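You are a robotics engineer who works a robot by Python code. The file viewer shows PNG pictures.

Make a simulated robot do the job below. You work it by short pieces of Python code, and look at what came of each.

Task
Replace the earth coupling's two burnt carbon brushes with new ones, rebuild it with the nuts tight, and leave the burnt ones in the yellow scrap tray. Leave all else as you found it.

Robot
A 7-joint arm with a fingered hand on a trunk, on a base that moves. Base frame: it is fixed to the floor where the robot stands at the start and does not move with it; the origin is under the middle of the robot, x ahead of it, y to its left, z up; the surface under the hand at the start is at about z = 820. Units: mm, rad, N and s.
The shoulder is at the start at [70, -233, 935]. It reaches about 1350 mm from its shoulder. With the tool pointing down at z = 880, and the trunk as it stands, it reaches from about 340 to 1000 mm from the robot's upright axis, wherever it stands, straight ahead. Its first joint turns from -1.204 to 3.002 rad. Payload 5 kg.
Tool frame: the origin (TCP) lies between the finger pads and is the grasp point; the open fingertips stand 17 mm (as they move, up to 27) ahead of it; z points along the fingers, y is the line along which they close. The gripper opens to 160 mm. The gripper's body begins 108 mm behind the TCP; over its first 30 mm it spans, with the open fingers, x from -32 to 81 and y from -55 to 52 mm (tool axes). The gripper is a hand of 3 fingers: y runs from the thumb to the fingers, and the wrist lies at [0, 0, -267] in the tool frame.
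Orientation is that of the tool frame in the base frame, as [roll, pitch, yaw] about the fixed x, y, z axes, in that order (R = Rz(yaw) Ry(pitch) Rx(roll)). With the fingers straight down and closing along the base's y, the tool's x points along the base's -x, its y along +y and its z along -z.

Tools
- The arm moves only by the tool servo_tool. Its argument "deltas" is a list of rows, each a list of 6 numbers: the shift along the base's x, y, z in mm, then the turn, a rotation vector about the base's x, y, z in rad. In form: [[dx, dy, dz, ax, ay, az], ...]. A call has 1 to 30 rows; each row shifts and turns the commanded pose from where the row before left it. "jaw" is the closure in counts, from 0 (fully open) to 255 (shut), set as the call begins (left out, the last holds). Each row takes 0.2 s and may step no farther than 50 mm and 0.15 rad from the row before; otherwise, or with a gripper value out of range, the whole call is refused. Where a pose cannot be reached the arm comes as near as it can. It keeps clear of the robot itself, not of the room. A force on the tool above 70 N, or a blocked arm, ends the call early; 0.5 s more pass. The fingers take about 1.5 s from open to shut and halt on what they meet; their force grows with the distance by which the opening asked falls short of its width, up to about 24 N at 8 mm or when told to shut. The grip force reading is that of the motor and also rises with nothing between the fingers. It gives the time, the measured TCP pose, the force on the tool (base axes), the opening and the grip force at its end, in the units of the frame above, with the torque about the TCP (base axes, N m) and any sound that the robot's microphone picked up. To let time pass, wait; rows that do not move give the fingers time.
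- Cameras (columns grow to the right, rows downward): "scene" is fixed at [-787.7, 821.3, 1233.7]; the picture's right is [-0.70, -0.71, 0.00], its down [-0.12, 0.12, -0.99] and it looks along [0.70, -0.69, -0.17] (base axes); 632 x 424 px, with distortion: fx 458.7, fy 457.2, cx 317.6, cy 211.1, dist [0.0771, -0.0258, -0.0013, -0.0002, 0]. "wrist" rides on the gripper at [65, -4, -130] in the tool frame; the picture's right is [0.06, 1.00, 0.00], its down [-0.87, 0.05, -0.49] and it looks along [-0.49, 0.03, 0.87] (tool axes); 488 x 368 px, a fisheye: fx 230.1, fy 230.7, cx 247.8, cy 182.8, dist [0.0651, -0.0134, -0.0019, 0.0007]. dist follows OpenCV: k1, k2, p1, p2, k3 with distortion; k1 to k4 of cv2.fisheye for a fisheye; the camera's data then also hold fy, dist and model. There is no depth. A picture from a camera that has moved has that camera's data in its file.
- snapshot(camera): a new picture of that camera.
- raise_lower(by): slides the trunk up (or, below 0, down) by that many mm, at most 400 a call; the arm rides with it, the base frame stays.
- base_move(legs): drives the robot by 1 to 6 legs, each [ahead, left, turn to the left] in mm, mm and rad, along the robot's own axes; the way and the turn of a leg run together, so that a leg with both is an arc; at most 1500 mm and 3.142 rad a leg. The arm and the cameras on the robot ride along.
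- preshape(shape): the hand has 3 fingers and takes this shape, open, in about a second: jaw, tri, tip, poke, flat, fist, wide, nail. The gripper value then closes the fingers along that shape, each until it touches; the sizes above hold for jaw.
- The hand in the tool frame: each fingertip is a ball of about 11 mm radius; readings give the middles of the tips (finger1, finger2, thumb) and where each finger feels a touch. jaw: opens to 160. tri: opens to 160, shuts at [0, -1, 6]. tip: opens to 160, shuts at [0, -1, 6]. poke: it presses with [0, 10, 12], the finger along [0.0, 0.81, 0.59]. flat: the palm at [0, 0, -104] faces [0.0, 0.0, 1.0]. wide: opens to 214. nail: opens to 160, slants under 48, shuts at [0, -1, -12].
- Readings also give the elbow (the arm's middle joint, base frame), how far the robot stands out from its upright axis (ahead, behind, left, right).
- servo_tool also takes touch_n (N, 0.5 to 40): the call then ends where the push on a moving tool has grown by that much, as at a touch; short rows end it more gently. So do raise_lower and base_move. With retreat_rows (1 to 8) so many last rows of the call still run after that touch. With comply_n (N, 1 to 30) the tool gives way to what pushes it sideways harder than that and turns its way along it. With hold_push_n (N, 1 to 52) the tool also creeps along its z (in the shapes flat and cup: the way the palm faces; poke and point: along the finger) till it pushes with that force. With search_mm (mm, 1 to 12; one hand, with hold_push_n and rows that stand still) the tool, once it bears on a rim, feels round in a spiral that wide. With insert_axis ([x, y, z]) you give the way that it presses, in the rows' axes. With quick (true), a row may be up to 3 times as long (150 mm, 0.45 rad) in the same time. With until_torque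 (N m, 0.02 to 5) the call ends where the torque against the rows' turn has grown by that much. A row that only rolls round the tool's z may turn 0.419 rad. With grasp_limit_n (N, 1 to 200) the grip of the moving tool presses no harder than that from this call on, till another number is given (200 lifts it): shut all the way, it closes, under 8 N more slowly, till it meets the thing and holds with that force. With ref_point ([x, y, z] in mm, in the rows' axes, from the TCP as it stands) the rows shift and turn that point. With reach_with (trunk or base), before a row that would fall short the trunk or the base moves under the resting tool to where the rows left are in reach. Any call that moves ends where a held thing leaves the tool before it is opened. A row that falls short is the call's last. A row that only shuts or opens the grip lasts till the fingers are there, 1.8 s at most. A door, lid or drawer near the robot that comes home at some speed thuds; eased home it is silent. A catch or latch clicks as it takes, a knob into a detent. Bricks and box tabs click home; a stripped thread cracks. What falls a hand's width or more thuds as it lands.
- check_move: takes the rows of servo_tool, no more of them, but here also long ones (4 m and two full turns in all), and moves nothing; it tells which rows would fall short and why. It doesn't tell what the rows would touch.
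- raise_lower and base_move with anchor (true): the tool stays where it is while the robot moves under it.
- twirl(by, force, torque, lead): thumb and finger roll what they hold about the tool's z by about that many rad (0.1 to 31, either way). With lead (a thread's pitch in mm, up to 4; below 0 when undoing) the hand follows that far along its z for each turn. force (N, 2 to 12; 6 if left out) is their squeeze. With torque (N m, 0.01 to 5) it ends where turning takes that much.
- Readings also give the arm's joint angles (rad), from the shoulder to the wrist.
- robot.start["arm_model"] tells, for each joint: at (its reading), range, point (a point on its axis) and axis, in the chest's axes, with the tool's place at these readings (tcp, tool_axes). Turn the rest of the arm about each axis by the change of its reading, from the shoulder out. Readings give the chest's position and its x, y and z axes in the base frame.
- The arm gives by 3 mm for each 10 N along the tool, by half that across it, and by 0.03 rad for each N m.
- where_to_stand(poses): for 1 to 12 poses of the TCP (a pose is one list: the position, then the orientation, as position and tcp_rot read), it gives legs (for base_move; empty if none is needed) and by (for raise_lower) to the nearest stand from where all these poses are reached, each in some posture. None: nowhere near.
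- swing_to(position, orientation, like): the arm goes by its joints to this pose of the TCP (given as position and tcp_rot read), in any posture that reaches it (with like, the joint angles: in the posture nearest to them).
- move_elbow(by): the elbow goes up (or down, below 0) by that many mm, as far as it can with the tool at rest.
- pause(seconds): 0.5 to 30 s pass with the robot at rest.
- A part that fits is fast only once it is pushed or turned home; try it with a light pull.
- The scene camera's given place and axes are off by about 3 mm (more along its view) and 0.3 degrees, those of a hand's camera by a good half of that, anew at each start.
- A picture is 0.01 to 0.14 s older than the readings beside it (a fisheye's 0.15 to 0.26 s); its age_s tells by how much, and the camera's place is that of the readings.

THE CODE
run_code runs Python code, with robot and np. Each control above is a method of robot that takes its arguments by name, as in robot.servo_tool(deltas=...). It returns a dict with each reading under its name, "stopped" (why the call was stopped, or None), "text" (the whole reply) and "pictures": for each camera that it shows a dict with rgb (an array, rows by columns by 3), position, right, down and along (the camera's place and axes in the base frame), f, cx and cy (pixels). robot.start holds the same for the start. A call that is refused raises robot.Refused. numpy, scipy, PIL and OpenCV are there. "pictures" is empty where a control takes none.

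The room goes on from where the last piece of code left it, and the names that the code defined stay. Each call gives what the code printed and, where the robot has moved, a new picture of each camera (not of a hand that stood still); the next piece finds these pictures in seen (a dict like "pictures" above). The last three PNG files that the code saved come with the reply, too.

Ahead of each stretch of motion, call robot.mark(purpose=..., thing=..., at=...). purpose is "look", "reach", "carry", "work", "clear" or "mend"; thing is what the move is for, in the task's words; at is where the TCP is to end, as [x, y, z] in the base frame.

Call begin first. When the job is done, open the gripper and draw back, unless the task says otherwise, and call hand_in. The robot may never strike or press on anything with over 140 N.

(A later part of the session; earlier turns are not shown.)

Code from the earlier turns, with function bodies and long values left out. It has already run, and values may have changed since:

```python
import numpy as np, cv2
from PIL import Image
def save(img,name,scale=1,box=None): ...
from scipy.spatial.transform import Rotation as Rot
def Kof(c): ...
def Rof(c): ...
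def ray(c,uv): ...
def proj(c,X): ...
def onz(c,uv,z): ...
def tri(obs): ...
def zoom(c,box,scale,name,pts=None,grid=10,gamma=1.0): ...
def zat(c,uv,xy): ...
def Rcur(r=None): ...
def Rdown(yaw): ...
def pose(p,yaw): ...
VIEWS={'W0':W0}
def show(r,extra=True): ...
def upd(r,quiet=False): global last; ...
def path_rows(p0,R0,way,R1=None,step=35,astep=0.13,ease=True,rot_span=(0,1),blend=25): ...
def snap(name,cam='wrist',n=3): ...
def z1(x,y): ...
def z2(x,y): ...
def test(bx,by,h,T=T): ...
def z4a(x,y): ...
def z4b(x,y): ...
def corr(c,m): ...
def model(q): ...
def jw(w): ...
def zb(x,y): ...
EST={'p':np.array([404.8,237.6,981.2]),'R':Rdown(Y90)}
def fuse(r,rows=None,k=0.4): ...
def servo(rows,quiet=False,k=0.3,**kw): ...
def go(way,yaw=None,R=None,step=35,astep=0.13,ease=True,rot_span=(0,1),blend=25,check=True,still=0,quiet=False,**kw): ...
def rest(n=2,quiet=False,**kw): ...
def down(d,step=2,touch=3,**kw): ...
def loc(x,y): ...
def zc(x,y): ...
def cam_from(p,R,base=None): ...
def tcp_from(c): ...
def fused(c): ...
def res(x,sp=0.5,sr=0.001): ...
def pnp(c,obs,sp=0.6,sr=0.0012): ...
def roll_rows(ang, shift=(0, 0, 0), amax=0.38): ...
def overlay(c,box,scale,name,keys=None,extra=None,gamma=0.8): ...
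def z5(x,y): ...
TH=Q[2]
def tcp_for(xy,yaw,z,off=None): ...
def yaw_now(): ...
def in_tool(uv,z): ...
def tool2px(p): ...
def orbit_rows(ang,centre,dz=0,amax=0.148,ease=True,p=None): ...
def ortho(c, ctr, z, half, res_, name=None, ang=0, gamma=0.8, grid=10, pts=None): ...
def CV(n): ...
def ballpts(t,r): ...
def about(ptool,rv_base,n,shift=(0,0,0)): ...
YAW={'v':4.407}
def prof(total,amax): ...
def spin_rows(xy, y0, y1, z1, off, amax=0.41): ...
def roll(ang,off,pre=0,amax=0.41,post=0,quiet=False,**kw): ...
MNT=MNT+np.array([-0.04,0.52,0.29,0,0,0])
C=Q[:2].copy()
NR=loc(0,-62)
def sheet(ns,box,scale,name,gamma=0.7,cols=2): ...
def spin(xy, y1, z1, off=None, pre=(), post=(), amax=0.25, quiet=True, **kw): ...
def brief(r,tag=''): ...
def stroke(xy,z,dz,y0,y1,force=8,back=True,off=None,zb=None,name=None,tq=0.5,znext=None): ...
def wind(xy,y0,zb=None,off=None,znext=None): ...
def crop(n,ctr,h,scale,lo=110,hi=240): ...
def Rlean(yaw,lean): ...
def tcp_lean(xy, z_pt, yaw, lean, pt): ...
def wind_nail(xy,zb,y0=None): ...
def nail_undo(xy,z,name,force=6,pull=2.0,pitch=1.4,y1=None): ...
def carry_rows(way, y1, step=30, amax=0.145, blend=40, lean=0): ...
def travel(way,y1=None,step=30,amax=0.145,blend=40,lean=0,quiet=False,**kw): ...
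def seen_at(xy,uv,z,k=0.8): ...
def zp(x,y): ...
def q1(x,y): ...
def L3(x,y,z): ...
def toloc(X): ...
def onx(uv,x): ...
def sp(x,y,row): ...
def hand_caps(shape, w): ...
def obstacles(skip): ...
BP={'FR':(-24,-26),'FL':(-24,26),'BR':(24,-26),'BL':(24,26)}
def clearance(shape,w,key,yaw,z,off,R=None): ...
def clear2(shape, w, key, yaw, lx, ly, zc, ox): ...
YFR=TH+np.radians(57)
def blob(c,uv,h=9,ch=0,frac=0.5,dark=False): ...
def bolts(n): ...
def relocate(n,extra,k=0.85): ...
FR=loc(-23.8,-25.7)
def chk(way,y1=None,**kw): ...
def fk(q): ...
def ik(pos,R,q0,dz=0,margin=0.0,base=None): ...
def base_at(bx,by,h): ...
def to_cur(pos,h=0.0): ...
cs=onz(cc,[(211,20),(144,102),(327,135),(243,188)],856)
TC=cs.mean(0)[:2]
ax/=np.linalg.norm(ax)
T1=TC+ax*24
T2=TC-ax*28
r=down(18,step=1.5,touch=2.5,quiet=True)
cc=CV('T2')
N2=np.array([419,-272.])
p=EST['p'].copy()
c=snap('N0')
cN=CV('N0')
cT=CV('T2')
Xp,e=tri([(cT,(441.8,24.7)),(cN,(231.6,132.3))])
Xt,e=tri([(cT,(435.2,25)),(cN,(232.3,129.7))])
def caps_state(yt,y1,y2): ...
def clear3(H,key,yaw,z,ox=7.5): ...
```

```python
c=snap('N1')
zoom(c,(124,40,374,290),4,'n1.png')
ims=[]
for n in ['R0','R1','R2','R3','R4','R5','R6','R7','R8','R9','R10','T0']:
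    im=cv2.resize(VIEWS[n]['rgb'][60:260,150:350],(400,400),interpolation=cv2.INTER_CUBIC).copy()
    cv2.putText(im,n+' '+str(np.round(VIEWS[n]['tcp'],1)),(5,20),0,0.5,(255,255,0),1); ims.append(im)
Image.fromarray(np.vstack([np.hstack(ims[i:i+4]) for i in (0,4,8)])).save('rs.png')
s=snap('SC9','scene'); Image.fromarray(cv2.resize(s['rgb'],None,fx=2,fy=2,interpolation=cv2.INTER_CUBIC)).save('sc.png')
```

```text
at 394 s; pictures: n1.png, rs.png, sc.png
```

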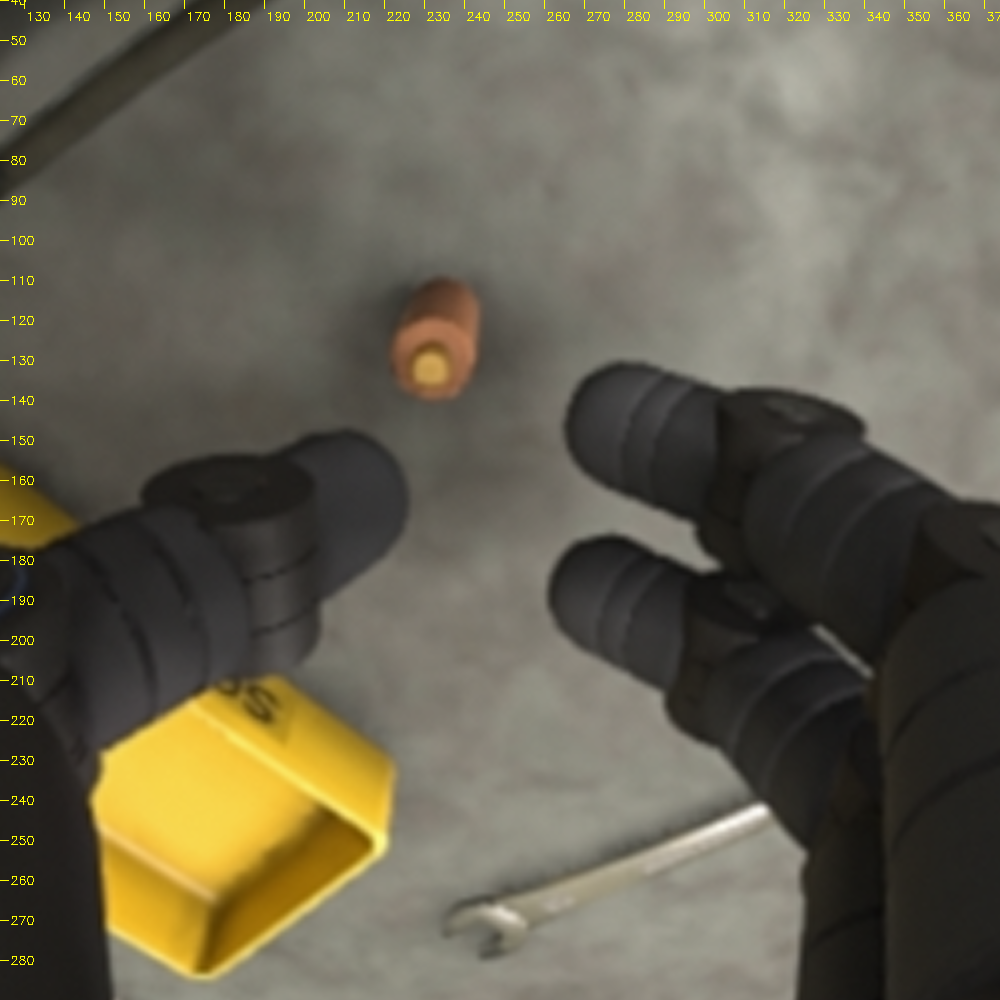

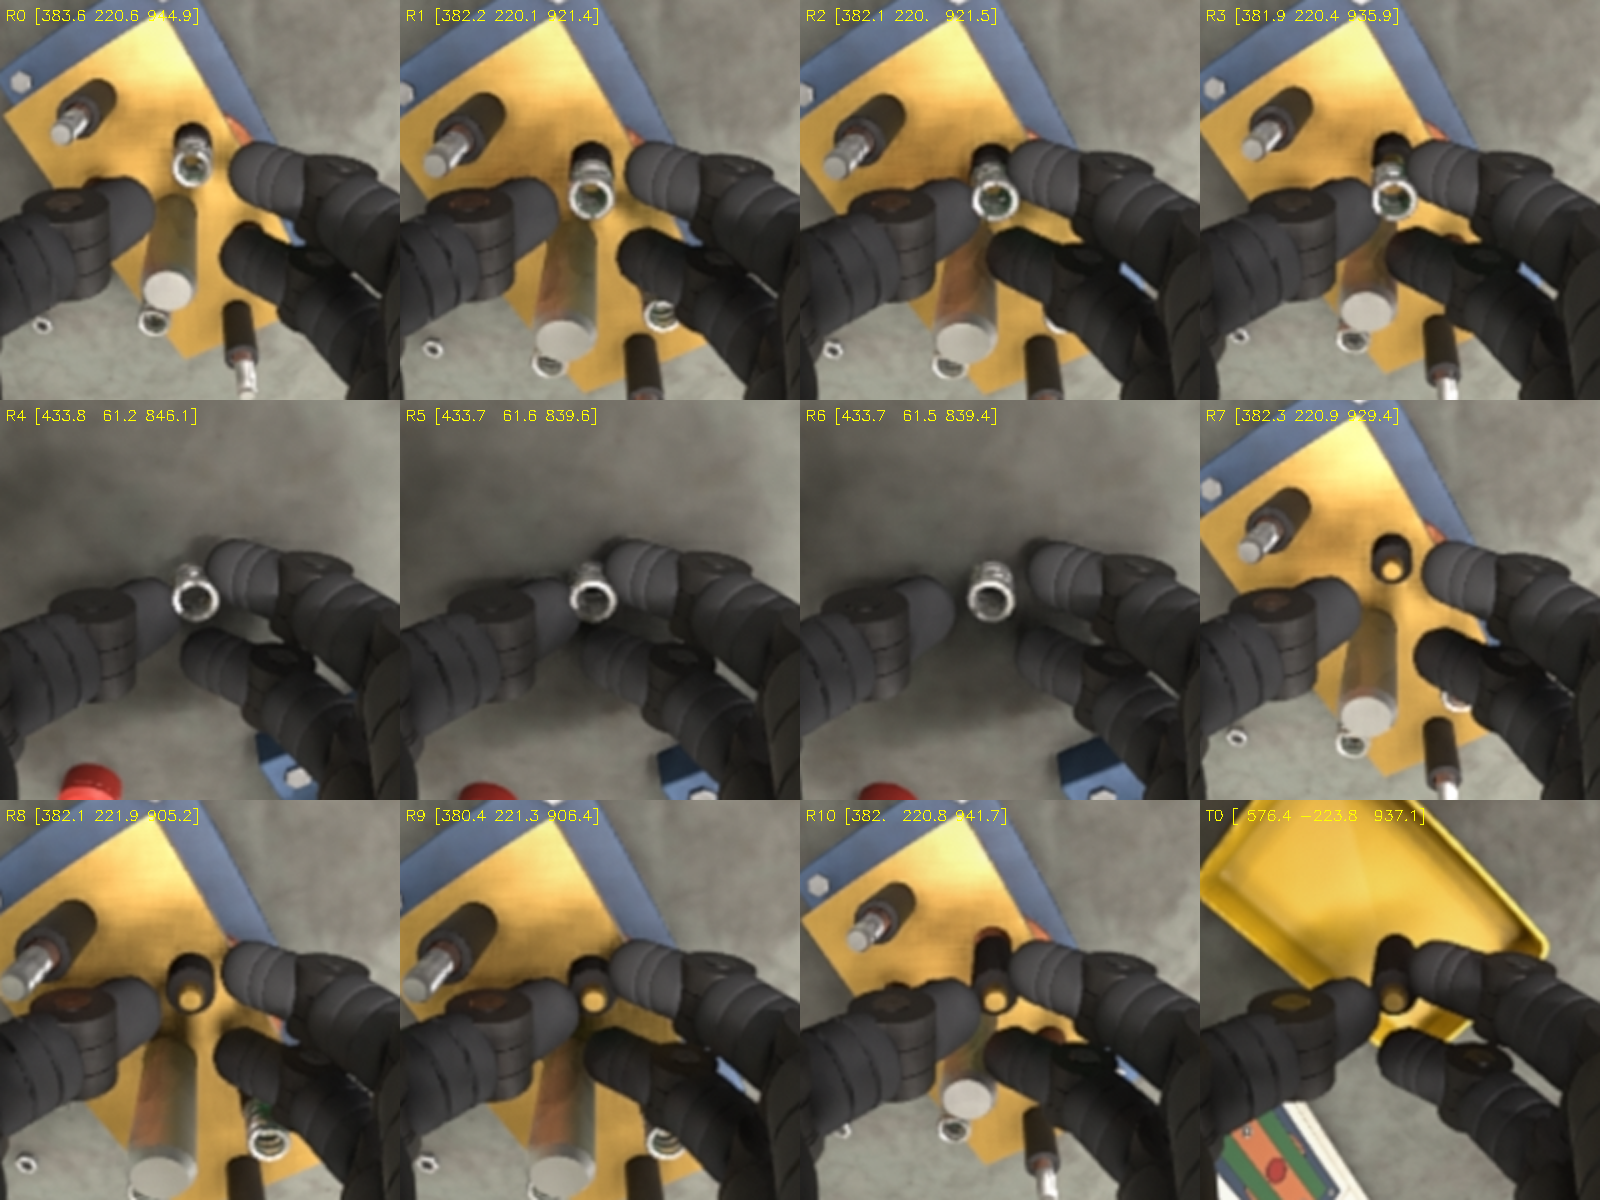

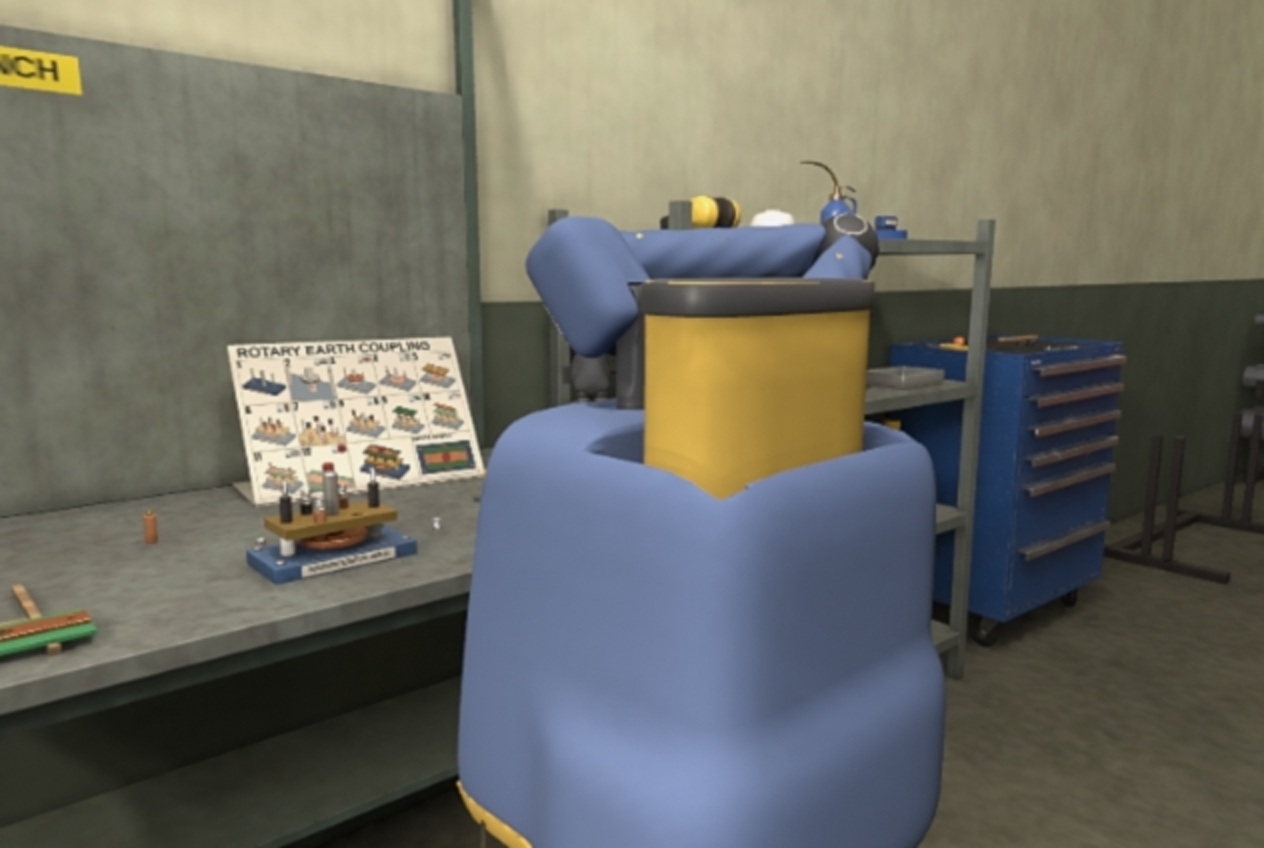

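```python
print(onz(CV('N1'),[(231.5,132.3)],869.2), onz(CV('N1'),[(232.3,129.3)],862.4))
NB1=np.array([424.5,-281.6])
tgt=tcp_for(NB1,YFR,864.8); print(tgt)
robot.mark(purpose='reach',thing='new carbon brush',at=list(map(float,tgt)))
r=travel([np.r_[tgt[:2],885],tgt],step=12,blend=8)
r=rest(2,quiet=True); brief(r)
c=snap('N2')
pts=tool2px([[7.5,-0.4,864.8-869.2],[7.5,-0.4,864.8-862.4]])
print(pts, EST['p'])
zoom(c,(194,110,304,220),8,'n2.png',pts=pts)
```

```text
[[ 424.6 -281.6  869.2]] [[ 424.2 -281.8  862.4]]
[ 428.7 -275.4  864.8]
travel t 395.9 pos [426.5, -275.9, 864.2] F [0.5, 0.8, 0.4] M [-0.02, -0.02, 0.01] gf 0.2 tips [[15.3, 21.8, 6.0], [-14.7, 22.0, 6.4], [0.4, -23.7, 5.0]] touch None  
 t 396.3 pos [426.6, -276.2, 864.7] F [-0.7, 0.7, 0.0] M [-0.01, -0.04, 0.02] gf 0.0 tips [[15.3, 21.8, 6.0], [-14.7, 22.0, 6.4], [0.4, -23.7, 5.0]] touch None  
[[244.7 161.2]
 [244.8 156.8]] [ 427.4 -275.8  864.6]
at 396 s; pictures: scene, wrist, n2.png
```

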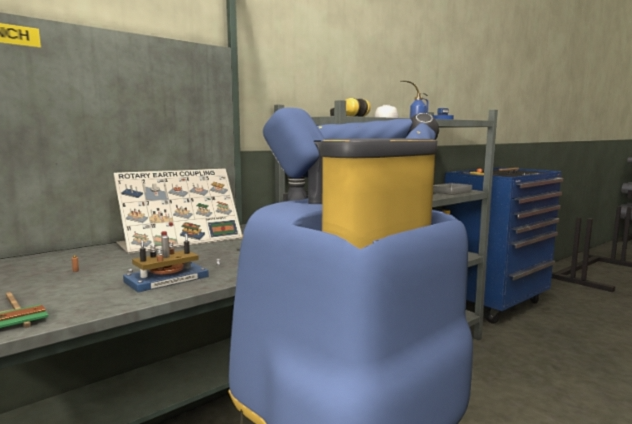

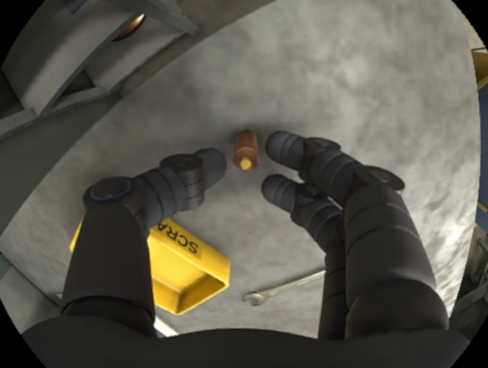

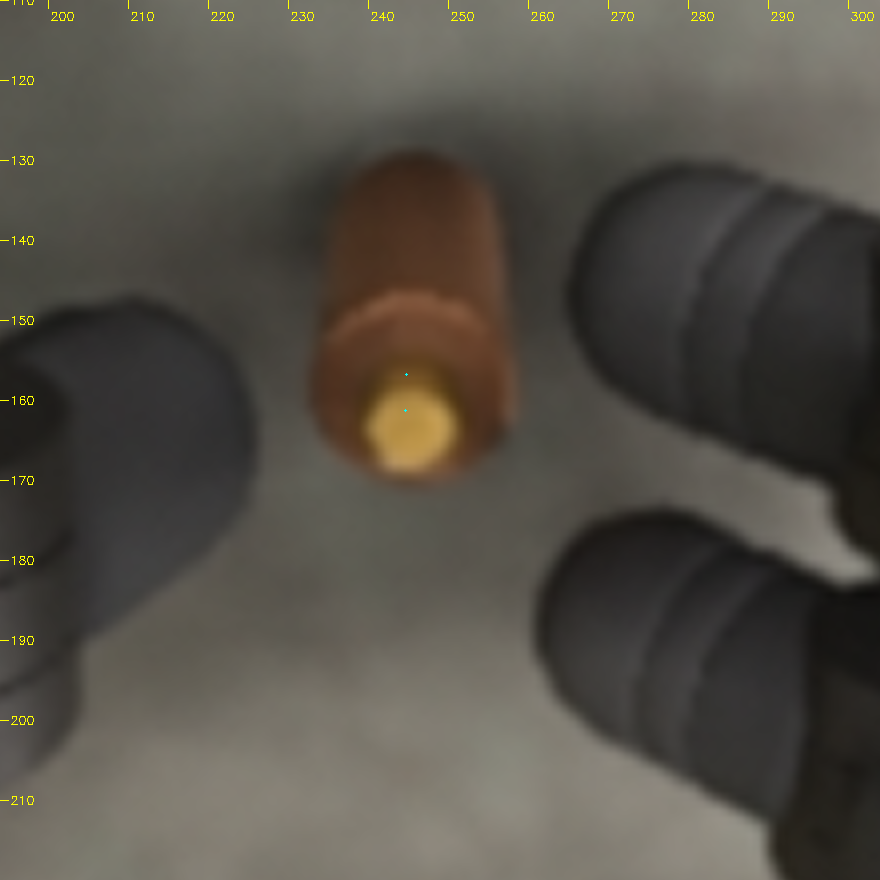

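```python
pt=in_tool((245.3,163.7),-4.5); print(pt)
d=EST['R'].apply([pt[0]-7.5,pt[1]+0.0,0]); print(d)
r=servo([[d[0],d[1],0,0,0,0],[0]*6,[0]*6],True); brief(r)
c=snap('N3',n=2)
zoom(c,(194,110,304,220),6,'n3.png',pts=pts)
```

```text
[ 6.   0.1 -4.5]
[ 0.9  1.3 -0. ]
 t 397.0 pos [429.4, -276.7, 866.5] F [0.7, 0.6, -0.5] M [-0.02, -0.03, 0.0] gf 0.1 tips [[15.3, 21.8, 6.0], [-14.7, 22.0, 6.4], [0.4, -23.7, 5.0]] touch None
at 397 s; pictures: scene, wrist, n3.png
```

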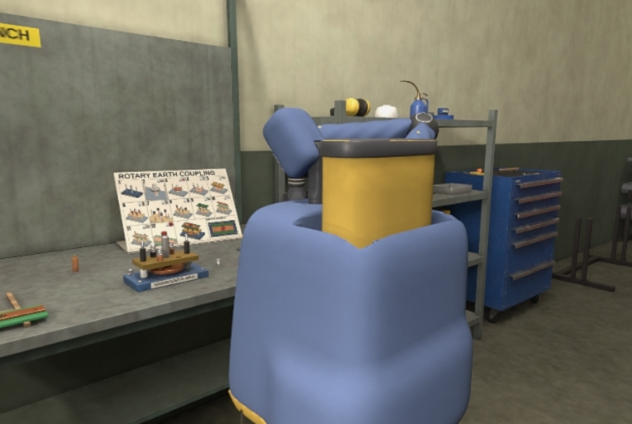

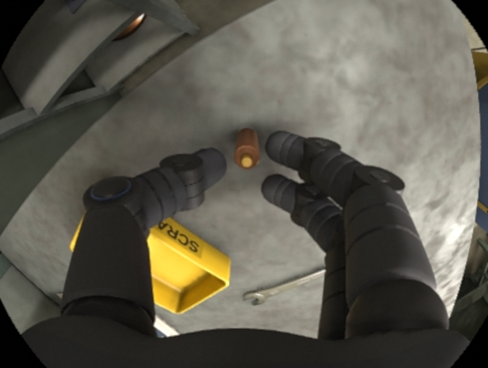

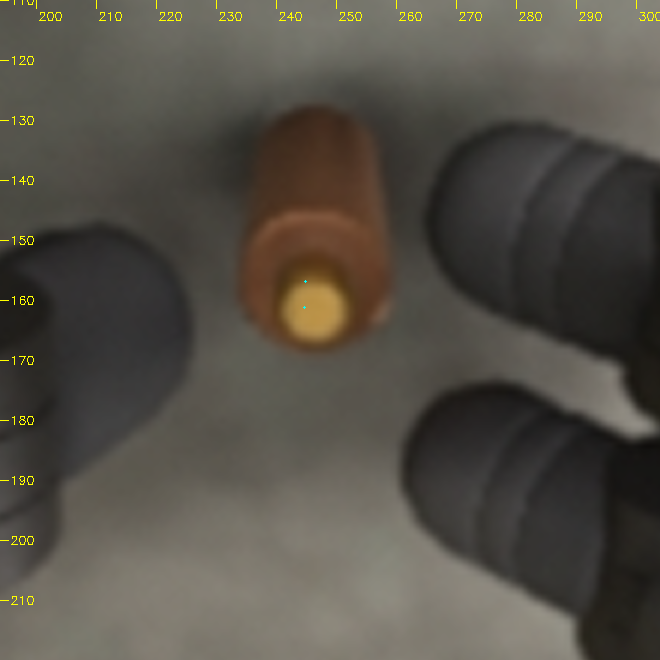

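```python
r=rest(1,quiet=True,jaw=255,grasp_limit_n=7); brief(r)
r=rest(2,quiet=True); brief(r)
c=snap('N4',n=2)
zoom(c,(194,110,304,220),6,'n4.png',pts=pts); print(EST['p'])
```

```text
t 398.3 pos [428.8, -274.5, 863.7] F [-0.5, 0.8, -0.2] M [-0.01, -0.02, -0.02] gf 7.1 tips [[14.9, 14.7, 6.3], [-14.5, 8.1, 5.1], [-0.1, -15.1, 4.3]] touch [[12.2, 7.1, 6.1], None, [3.1, -6.2, 4.5]]  
 t 398.9 pos [428.9, -274.9, 864.1] F [-0.5, 0.9, 0.3] M [0.0, -0.01, -0.02] gf 6.8 tips [[14.9, 14.7, 6.3], [-14.6, 7.3, 4.7], [-0.5, -15.3, 3.3]] touch [[12.1, 7.2, 6.1], None, [2.1, -6.4, 4.5]]  
[ 428.7 -274.9  864.5]
at 399 s; pictures: scene, wrist, n4.png
```

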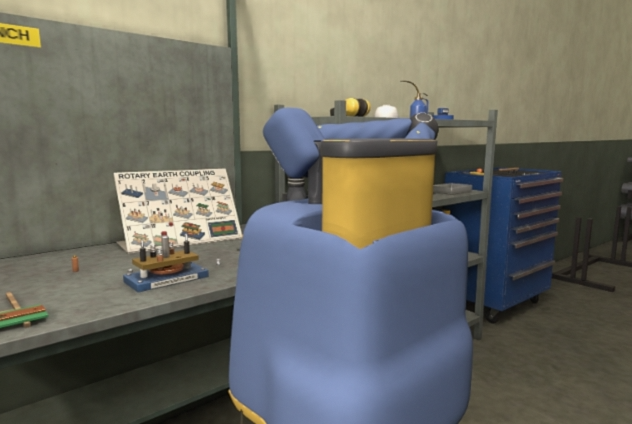

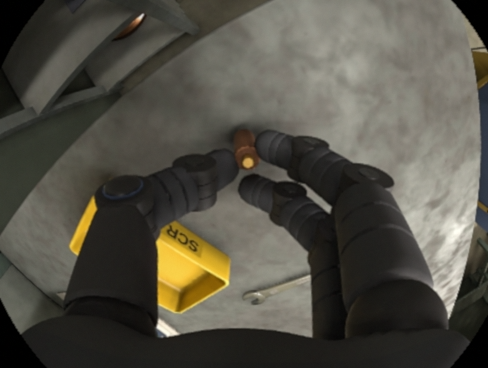

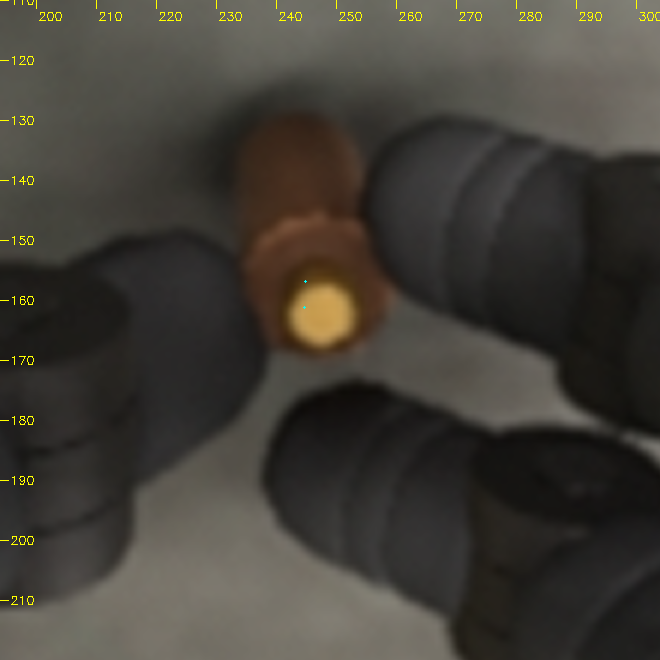

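```python
YIN=TH+np.radians(68)
tg=tcp_for(FR,YIN,952); print(tg,FR)
robot.mark(purpose='carry',thing='new carbon brush',at=list(map(float,tcp_for(FR,YIN,909))))
p0=EST['p'].copy()
r=travel([p0+[0,0,45],[400,-120,975],[368,150,1003],np.r_[tg[:2],998],tg],YIN,step=32,blend=25)
r=rest(2,quiet=True); brief(r)
c=snap('N5')
zoom(c,(164,70,334,240),6,'n5.png'); print(EST['p'])
```

```text
[380.7 223.1 952. ] [377.8 216.2]
travel t 404.8 pos [381.6, 221.6, 951.2] F [0.2, 0.3, -0.6] M [0.02, -0.01, -0.01] gf 6.7 tips [[14.9, 14.6, 6.1], [-14.8, 5.7, 4.1], [0.4, -16.3, 5.3]] touch [[11.8, 6.5, 5.7], None, [3.9, -6.6, 5.0]]  
 t 405.3 pos [381.6, 221.6, 951.3] F [-0.1, 0.4, -0.1] M [-0.03, 0.02, -0.03] gf 7.1 tips [[14.9, 14.6, 6.1], [-14.8, 5.7, 4.1], [0.4, -16.3, 5.3]] touch [[12.0, 6.8, 7.1], None, [3.5, -7.0, 4.5]]  
[381.3 222.2 951.5]
at 405 s; pictures: scene, wrist, n5.png
```

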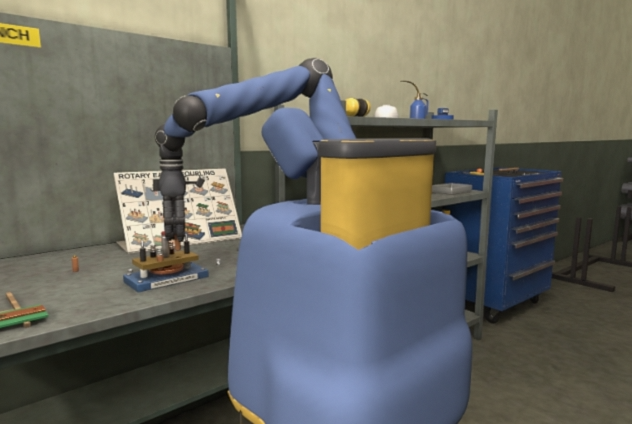

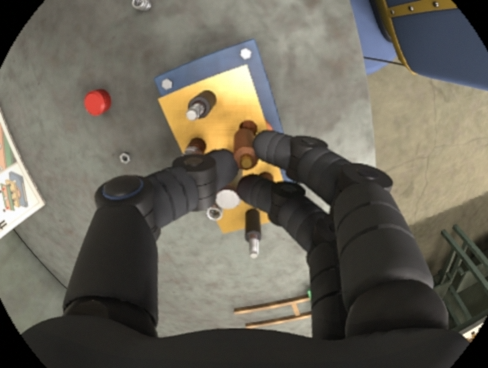

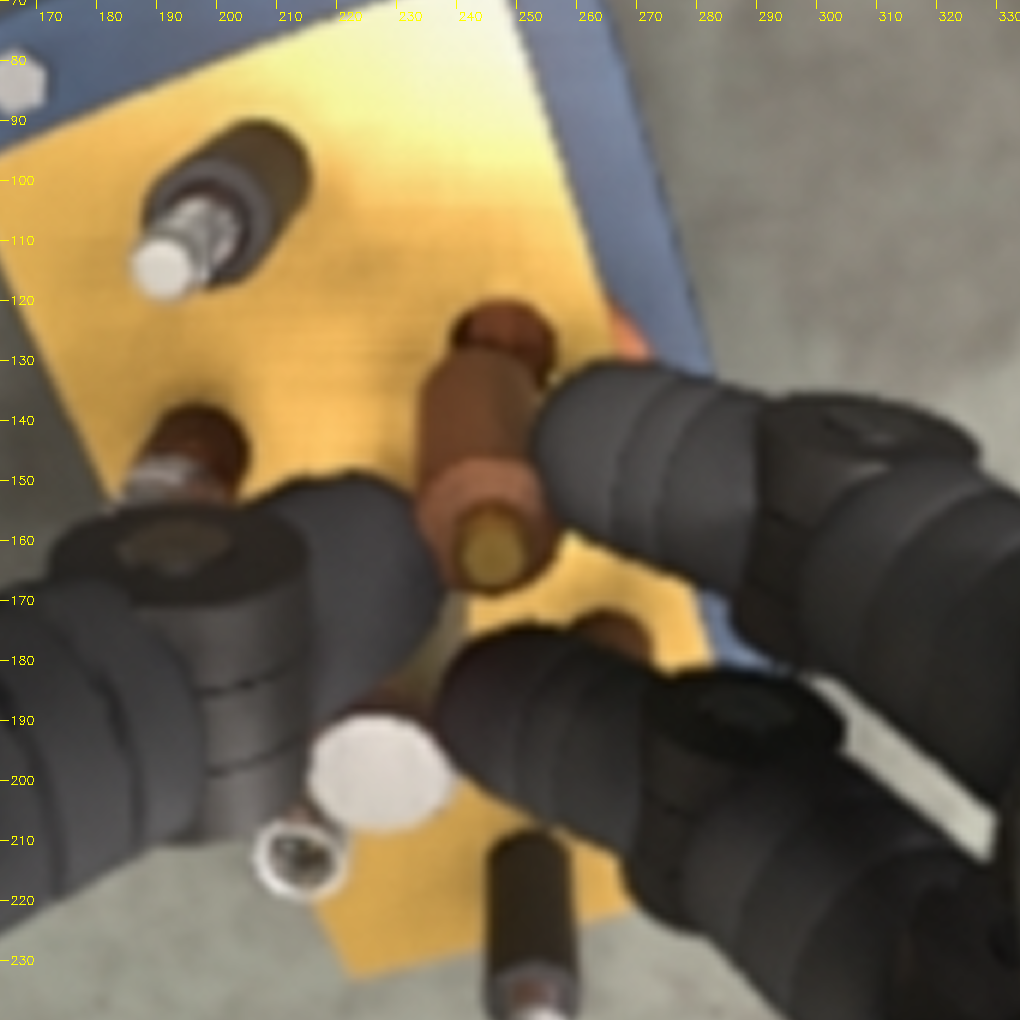

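```python
cc=relocate('N5',[('studR',(191.2,114.9)),('spindle',(227.5,198.7))])
print(EST['p'], EST['R'].as_euler('xyz'))
def circ(c3,r,n=60,ax=None):
    a=np.linspace(0,2*np.pi,n,endpoint=False); return np.array(c3)+r*np.c_[np.cos(a),np.sin(a),0*a]
ph=proj(cc,circ(np.r_[FR,887.7],8.0))
pb=np.vstack([tool2px(circ([7.1,0.4,2.2],7.6)),tool2px(circ([7.2,-1.3,42.5],7.6)),tool2px(circ([7.0,0.5,-4.6],3.5,24))])
zoom(VIEWS['N5'],(220,110,275,180),14,'n5b.png',pts=np.vstack([ph,pb]),gamma=0.7)
pb=np.vstack([tool2px(circ([7.2,0.7,2.2],7.6)),tool2px(circ([7.2,0.7,42.5],7.6)),tool2px(circ([7.2,0.7,-4.6],3.5,24))])
zoom(VIEWS['N3'],(220,110,275,180),14,'n3b.png',pts=pb,gamma=0.7)
Image.fromarray(np.hstack([np.array(Image.open('n5b.png')),np.array(Image.open('n3b.png'))])).save('nb.png')
import os; os.remove('n5b.png'); os.remove('n3b.png')
```

```text
[('bolt_fr', [245.3, 53.2]), ('bolt_br', [166.4, 83.8])]
pnp rms px 0.14 tcp [382.4 221.8 952.3]
est was [381.3 222.2 951.5] rot err [0.003, -0.0004, -0.0007]
[382.3 221.9 952.2] [ 3.1  0.  -2. ]
at 405 s; pictures: nb.png
```

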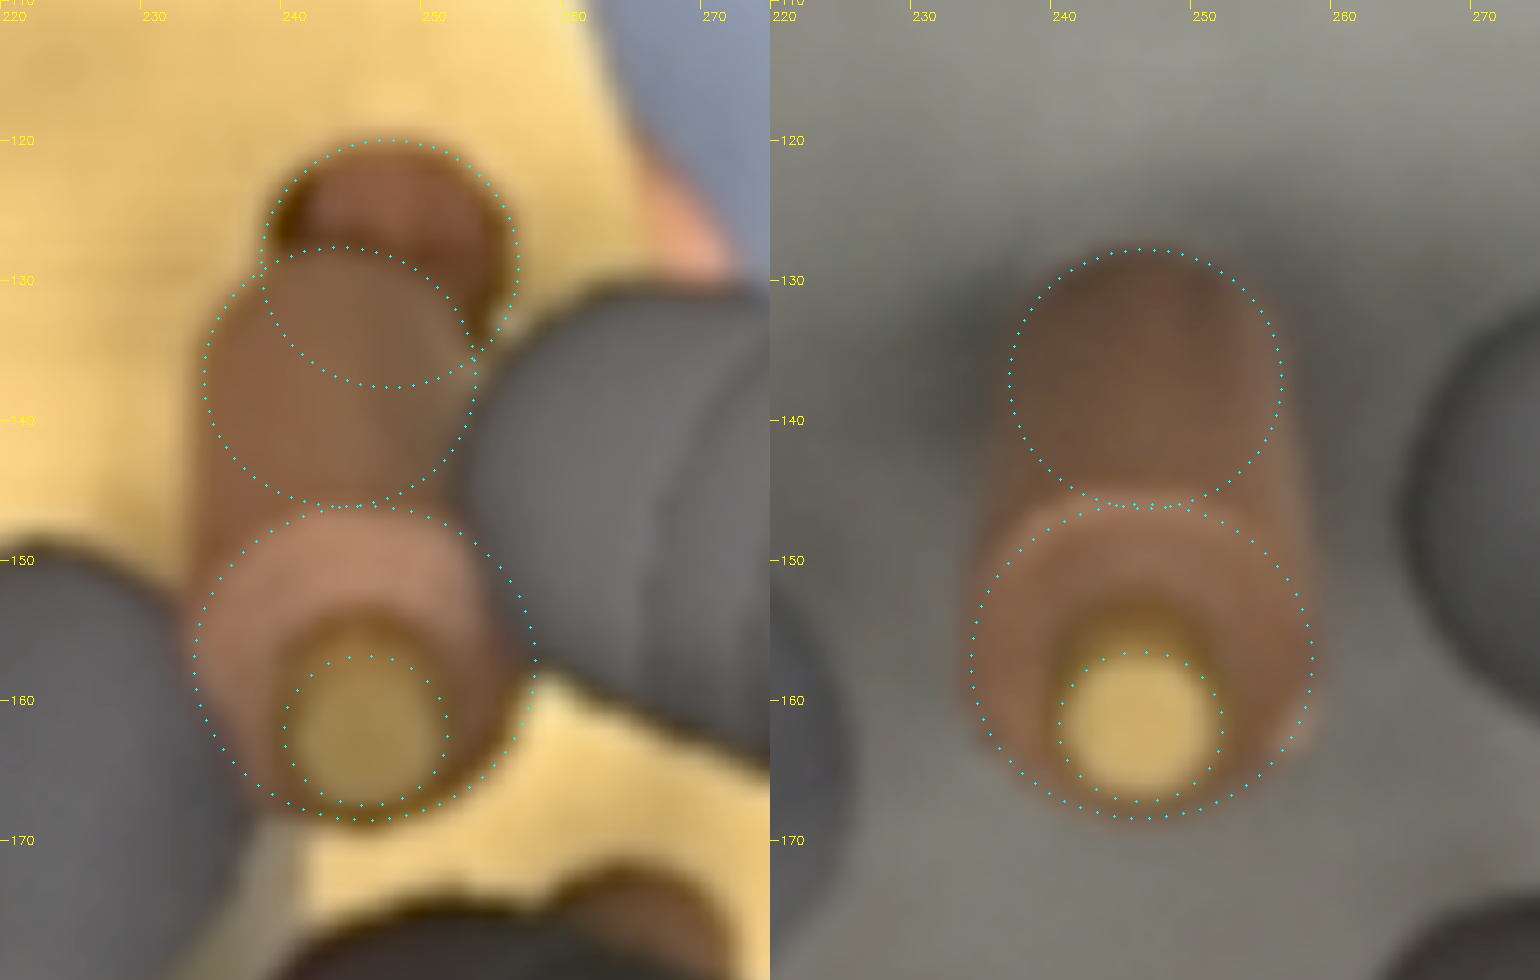

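```python
FOOT=np.array([7.2,-1.6,44.3]); LB=-0.045
YIN=TH+np.radians(69)
tg=tcp_lean(FR,891.5,YIN,LB,FOOT); print(tg)
r=go([tg],R=Rlean(YIN,LB),step=7,still=2,quiet=True,touch_n=3); YAW['v']=YIN; brief(r)
c=snap('N6')
def show_ins(n,hole,foot,top,extra,box=(220,110,275,180)):
    cc=relocate(n,extra)
    ph=proj(cc,circ(np.r_[hole,887.7],8.2))
    pb=np.vstack([tool2px(circ(top,7.8)),tool2px(circ(foot-[0,0,1.8],7.8))])
    zoom(VIEWS[n],box,14,'ins.png',pts=np.vstack([ph,pb]),gamma=0.7)
zoom(c,(144,60,344,260),5,'n6.png'); print(EST['p'])
cc=corr(cam_from(EST['p'],EST['R']),MNT); print(proj(cc,[np.r_[NR,947],np.r_[C,948.5]]))
```

```text
[381.2 222.5 935.8]
 t 406.7 pos [379.2, 222.0, 934.3] F [-0.2, -0.3, -0.4] M [0.03, 0.02, 0.03] gf 7.4 tips [[14.9, 14.6, 6.1], [-14.8, 5.7, 4.1], [0.4, -16.3, 5.3]] touch [[12.2, 6.8, 6.6], None, [4.3, -7.2, 4.9]]  
[380.6 222.4 935.4]
[[182.1 122.2]
 [222.5 214.3]]
at 407 s; pictures: scene, wrist, n6.png
```

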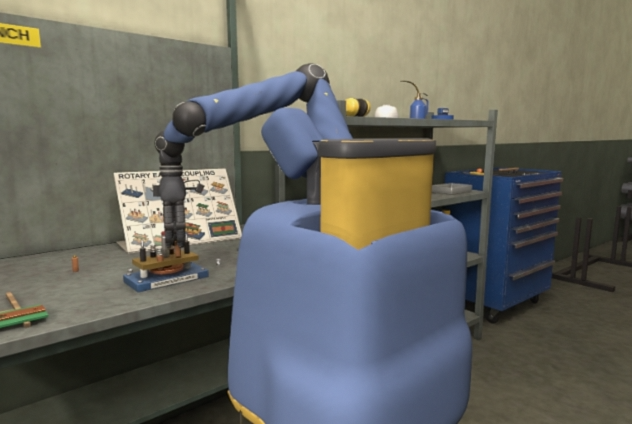

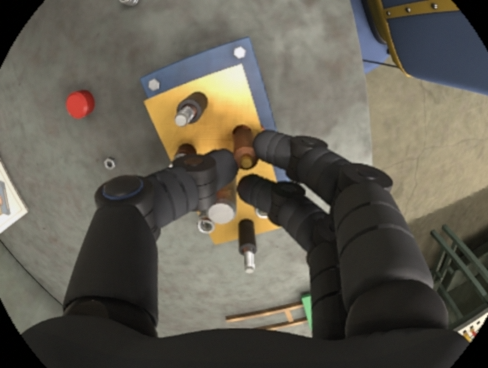

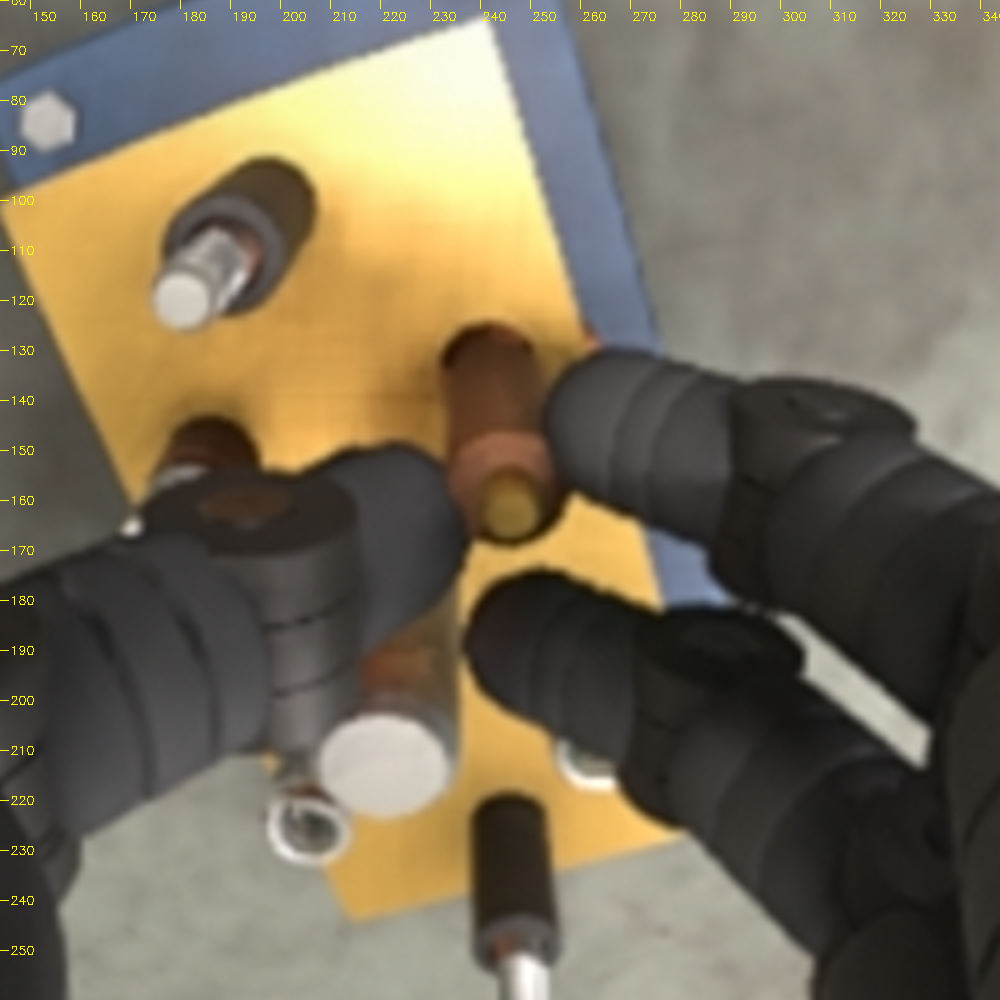

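```python
TOP=np.array([7.1,0.4,2.2])
show_ins('N6',FR,FOOT,TOP,[('studR',(180.4,120.0)),('spindle',(221.0,213.0))])
fw=EST['p']+EST['R'].apply(FOOT); print('foot',fw,'err',FR-fw[:2], 'axis',EST['R'].apply(FOOT-TOP)/42)
```

```text
[('bolt_fr', [239.3, 52.1]), ('bolt_br', [153.4, 84.3])]
pnp rms px 0.22 tcp [380.2 223.7 935.3]
est was [380.6 222.4 935.4] rot err [0.0021, 0.0011, 0.0011]
foot [376.8 217.2 890.9] err [ 1. -1.] axis [ 0. -0. -1.]
at 407 s; pictures: ins.png
```

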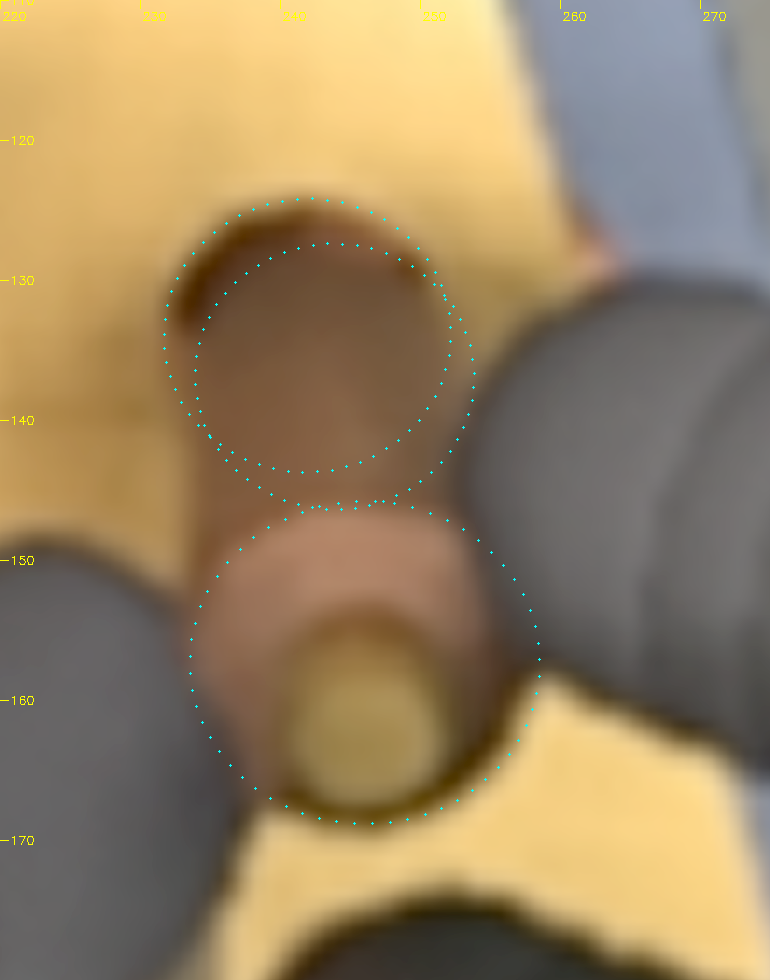

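```python
rows=[[1.1,-1.2,-0.5,0,0,0],[0,0,-1,0,0,0]]+[[0,0,-2,0,0,0]]*4+[[0]*6]*2
r=servo(rows,True,touch_n=2.5); brief(r); print(r.get('mean force'))
c=snap('N7',n=2); zoom(c,(194,100,304,220),7,'n7.png',gamma=0.7); print(EST['p'])
```

```text
t 408.4 pos [381.3, 222.2, 925.2] F [-0.5, 0.0, -0.5] M [0.0, -0.01, -0.01] gf 7.1 tips [[14.9, 14.6, 6.1], [-14.8, 5.7, 4.1], [0.4, -16.3, 5.3]] touch [[12.4, 7.4, 6.0], None, [3.7, -7.4, 5.0]]  
[-0.21, 0.0, -0.11]
[381.3 222.3 925.6]
at 408 s; pictures: scene, wrist, n7.png
```

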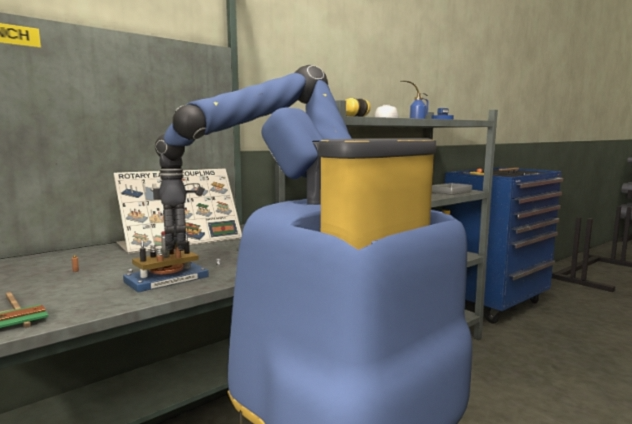

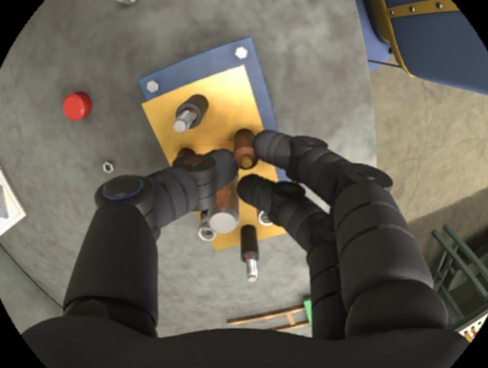

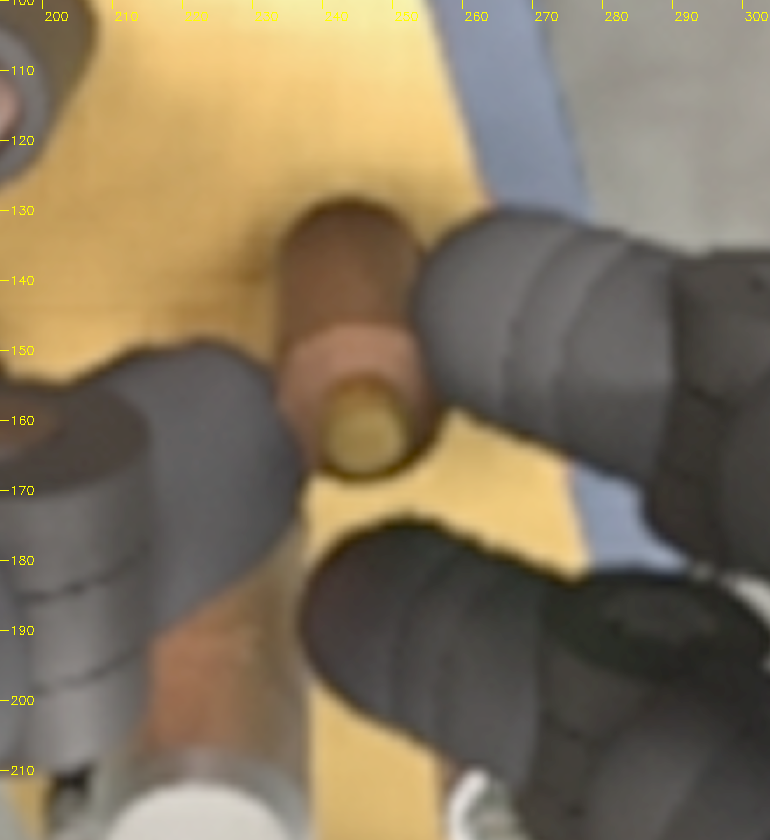

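```python
r=servo([[0,0,-2.8,0,0,0]]*6+[[0]*6]*2,True,touch_n=2.5); brief(r); print(r.get('mean force'))
c=snap('N8',n=2); zoom(c,(174,100,304,230),7,'n8.png',gamma=0.7); print(EST['p'])
```

```text
t 410.2 pos [381.7, 219.8, 908.9] F [-0.5, -0.3, -0.2] M [0.03, 0.02, -0.02] gf 6.6 tips [[14.9, 14.6, 6.1], [-14.8, 5.7, 4.1], [0.4, -16.3, 5.3]] touch [[11.7, 7.0, 5.6], None, [3.7, -7.2, 5.3]]  
[-0.79, -0.24, 0.08]
[381.4 221.5 908.8]
at 410 s; pictures: scene, wrist, n8.png
```

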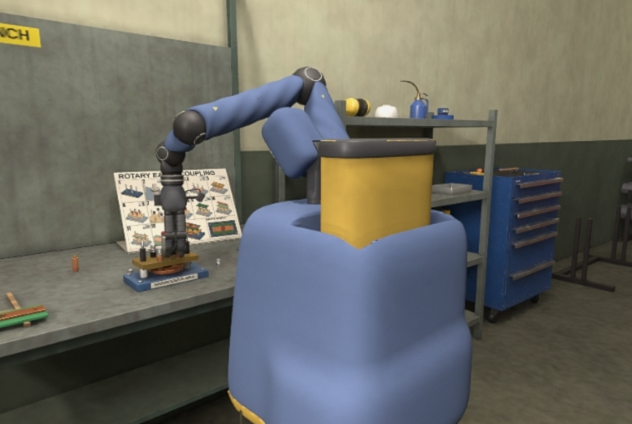

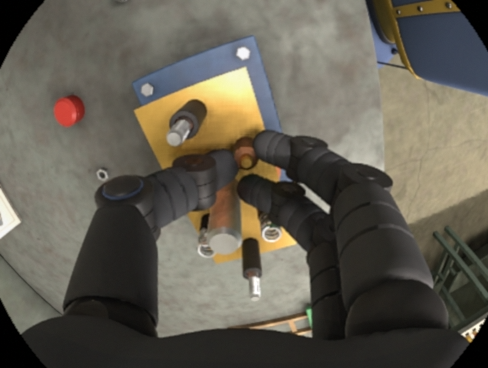

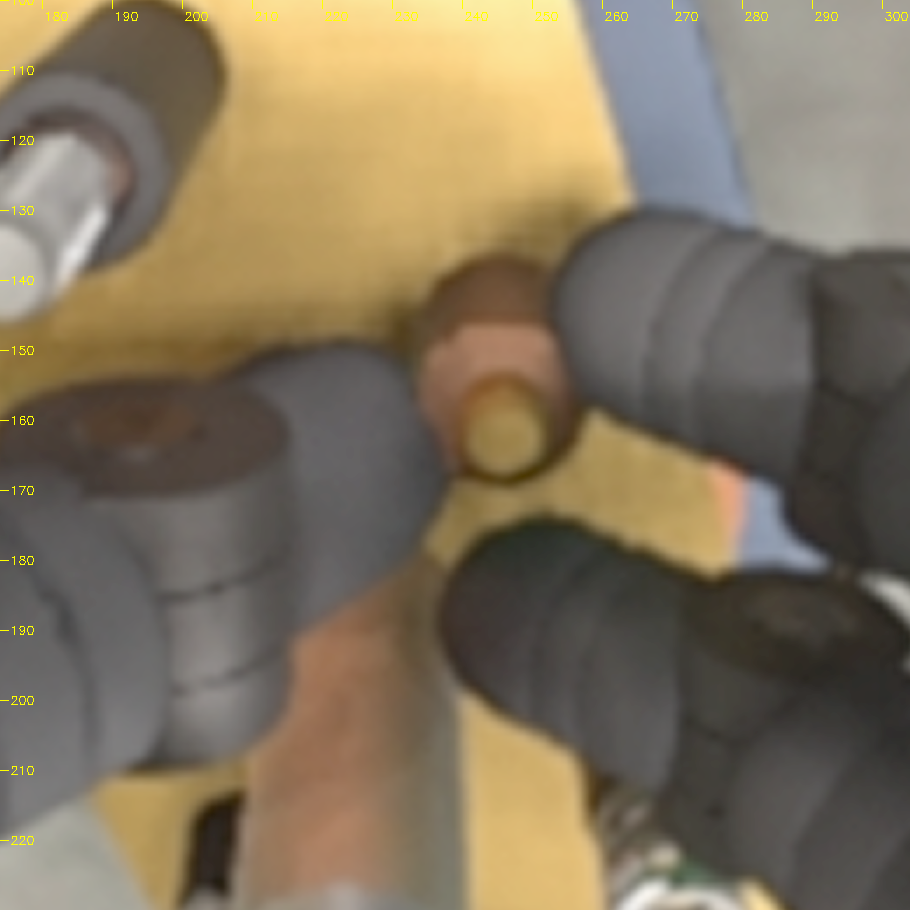

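```python
robot.mark(purpose='clear',thing='new carbon brush',at=[381.4,221.5,975.0])
r=rest(3,quiet=True,jaw=jw(16)); brief(r)
c=snap('N9',n=2); zoom(c,(174,100,304,230),7,'n9.png',gamma=0.7); print(EST['p'])
cc=relocate('N9',[('studR',(175.0,137.5)),('spindle',(225.0,240.0))]) if False else None
```

```text
t 411.6 pos [381.9, 219.8, 909.1] F [-0.1, 0.4, 0.6] M [0.0, 0.0, -0.02] gf 0.0 tips [[15.5, 17.7, 6.6], [-14.0, 11.6, 4.0], [0.0, -19.6, 3.6]] touch None  
[381.6 221.  908.9]
at 412 s; pictures: scene, wrist, n9.png
```

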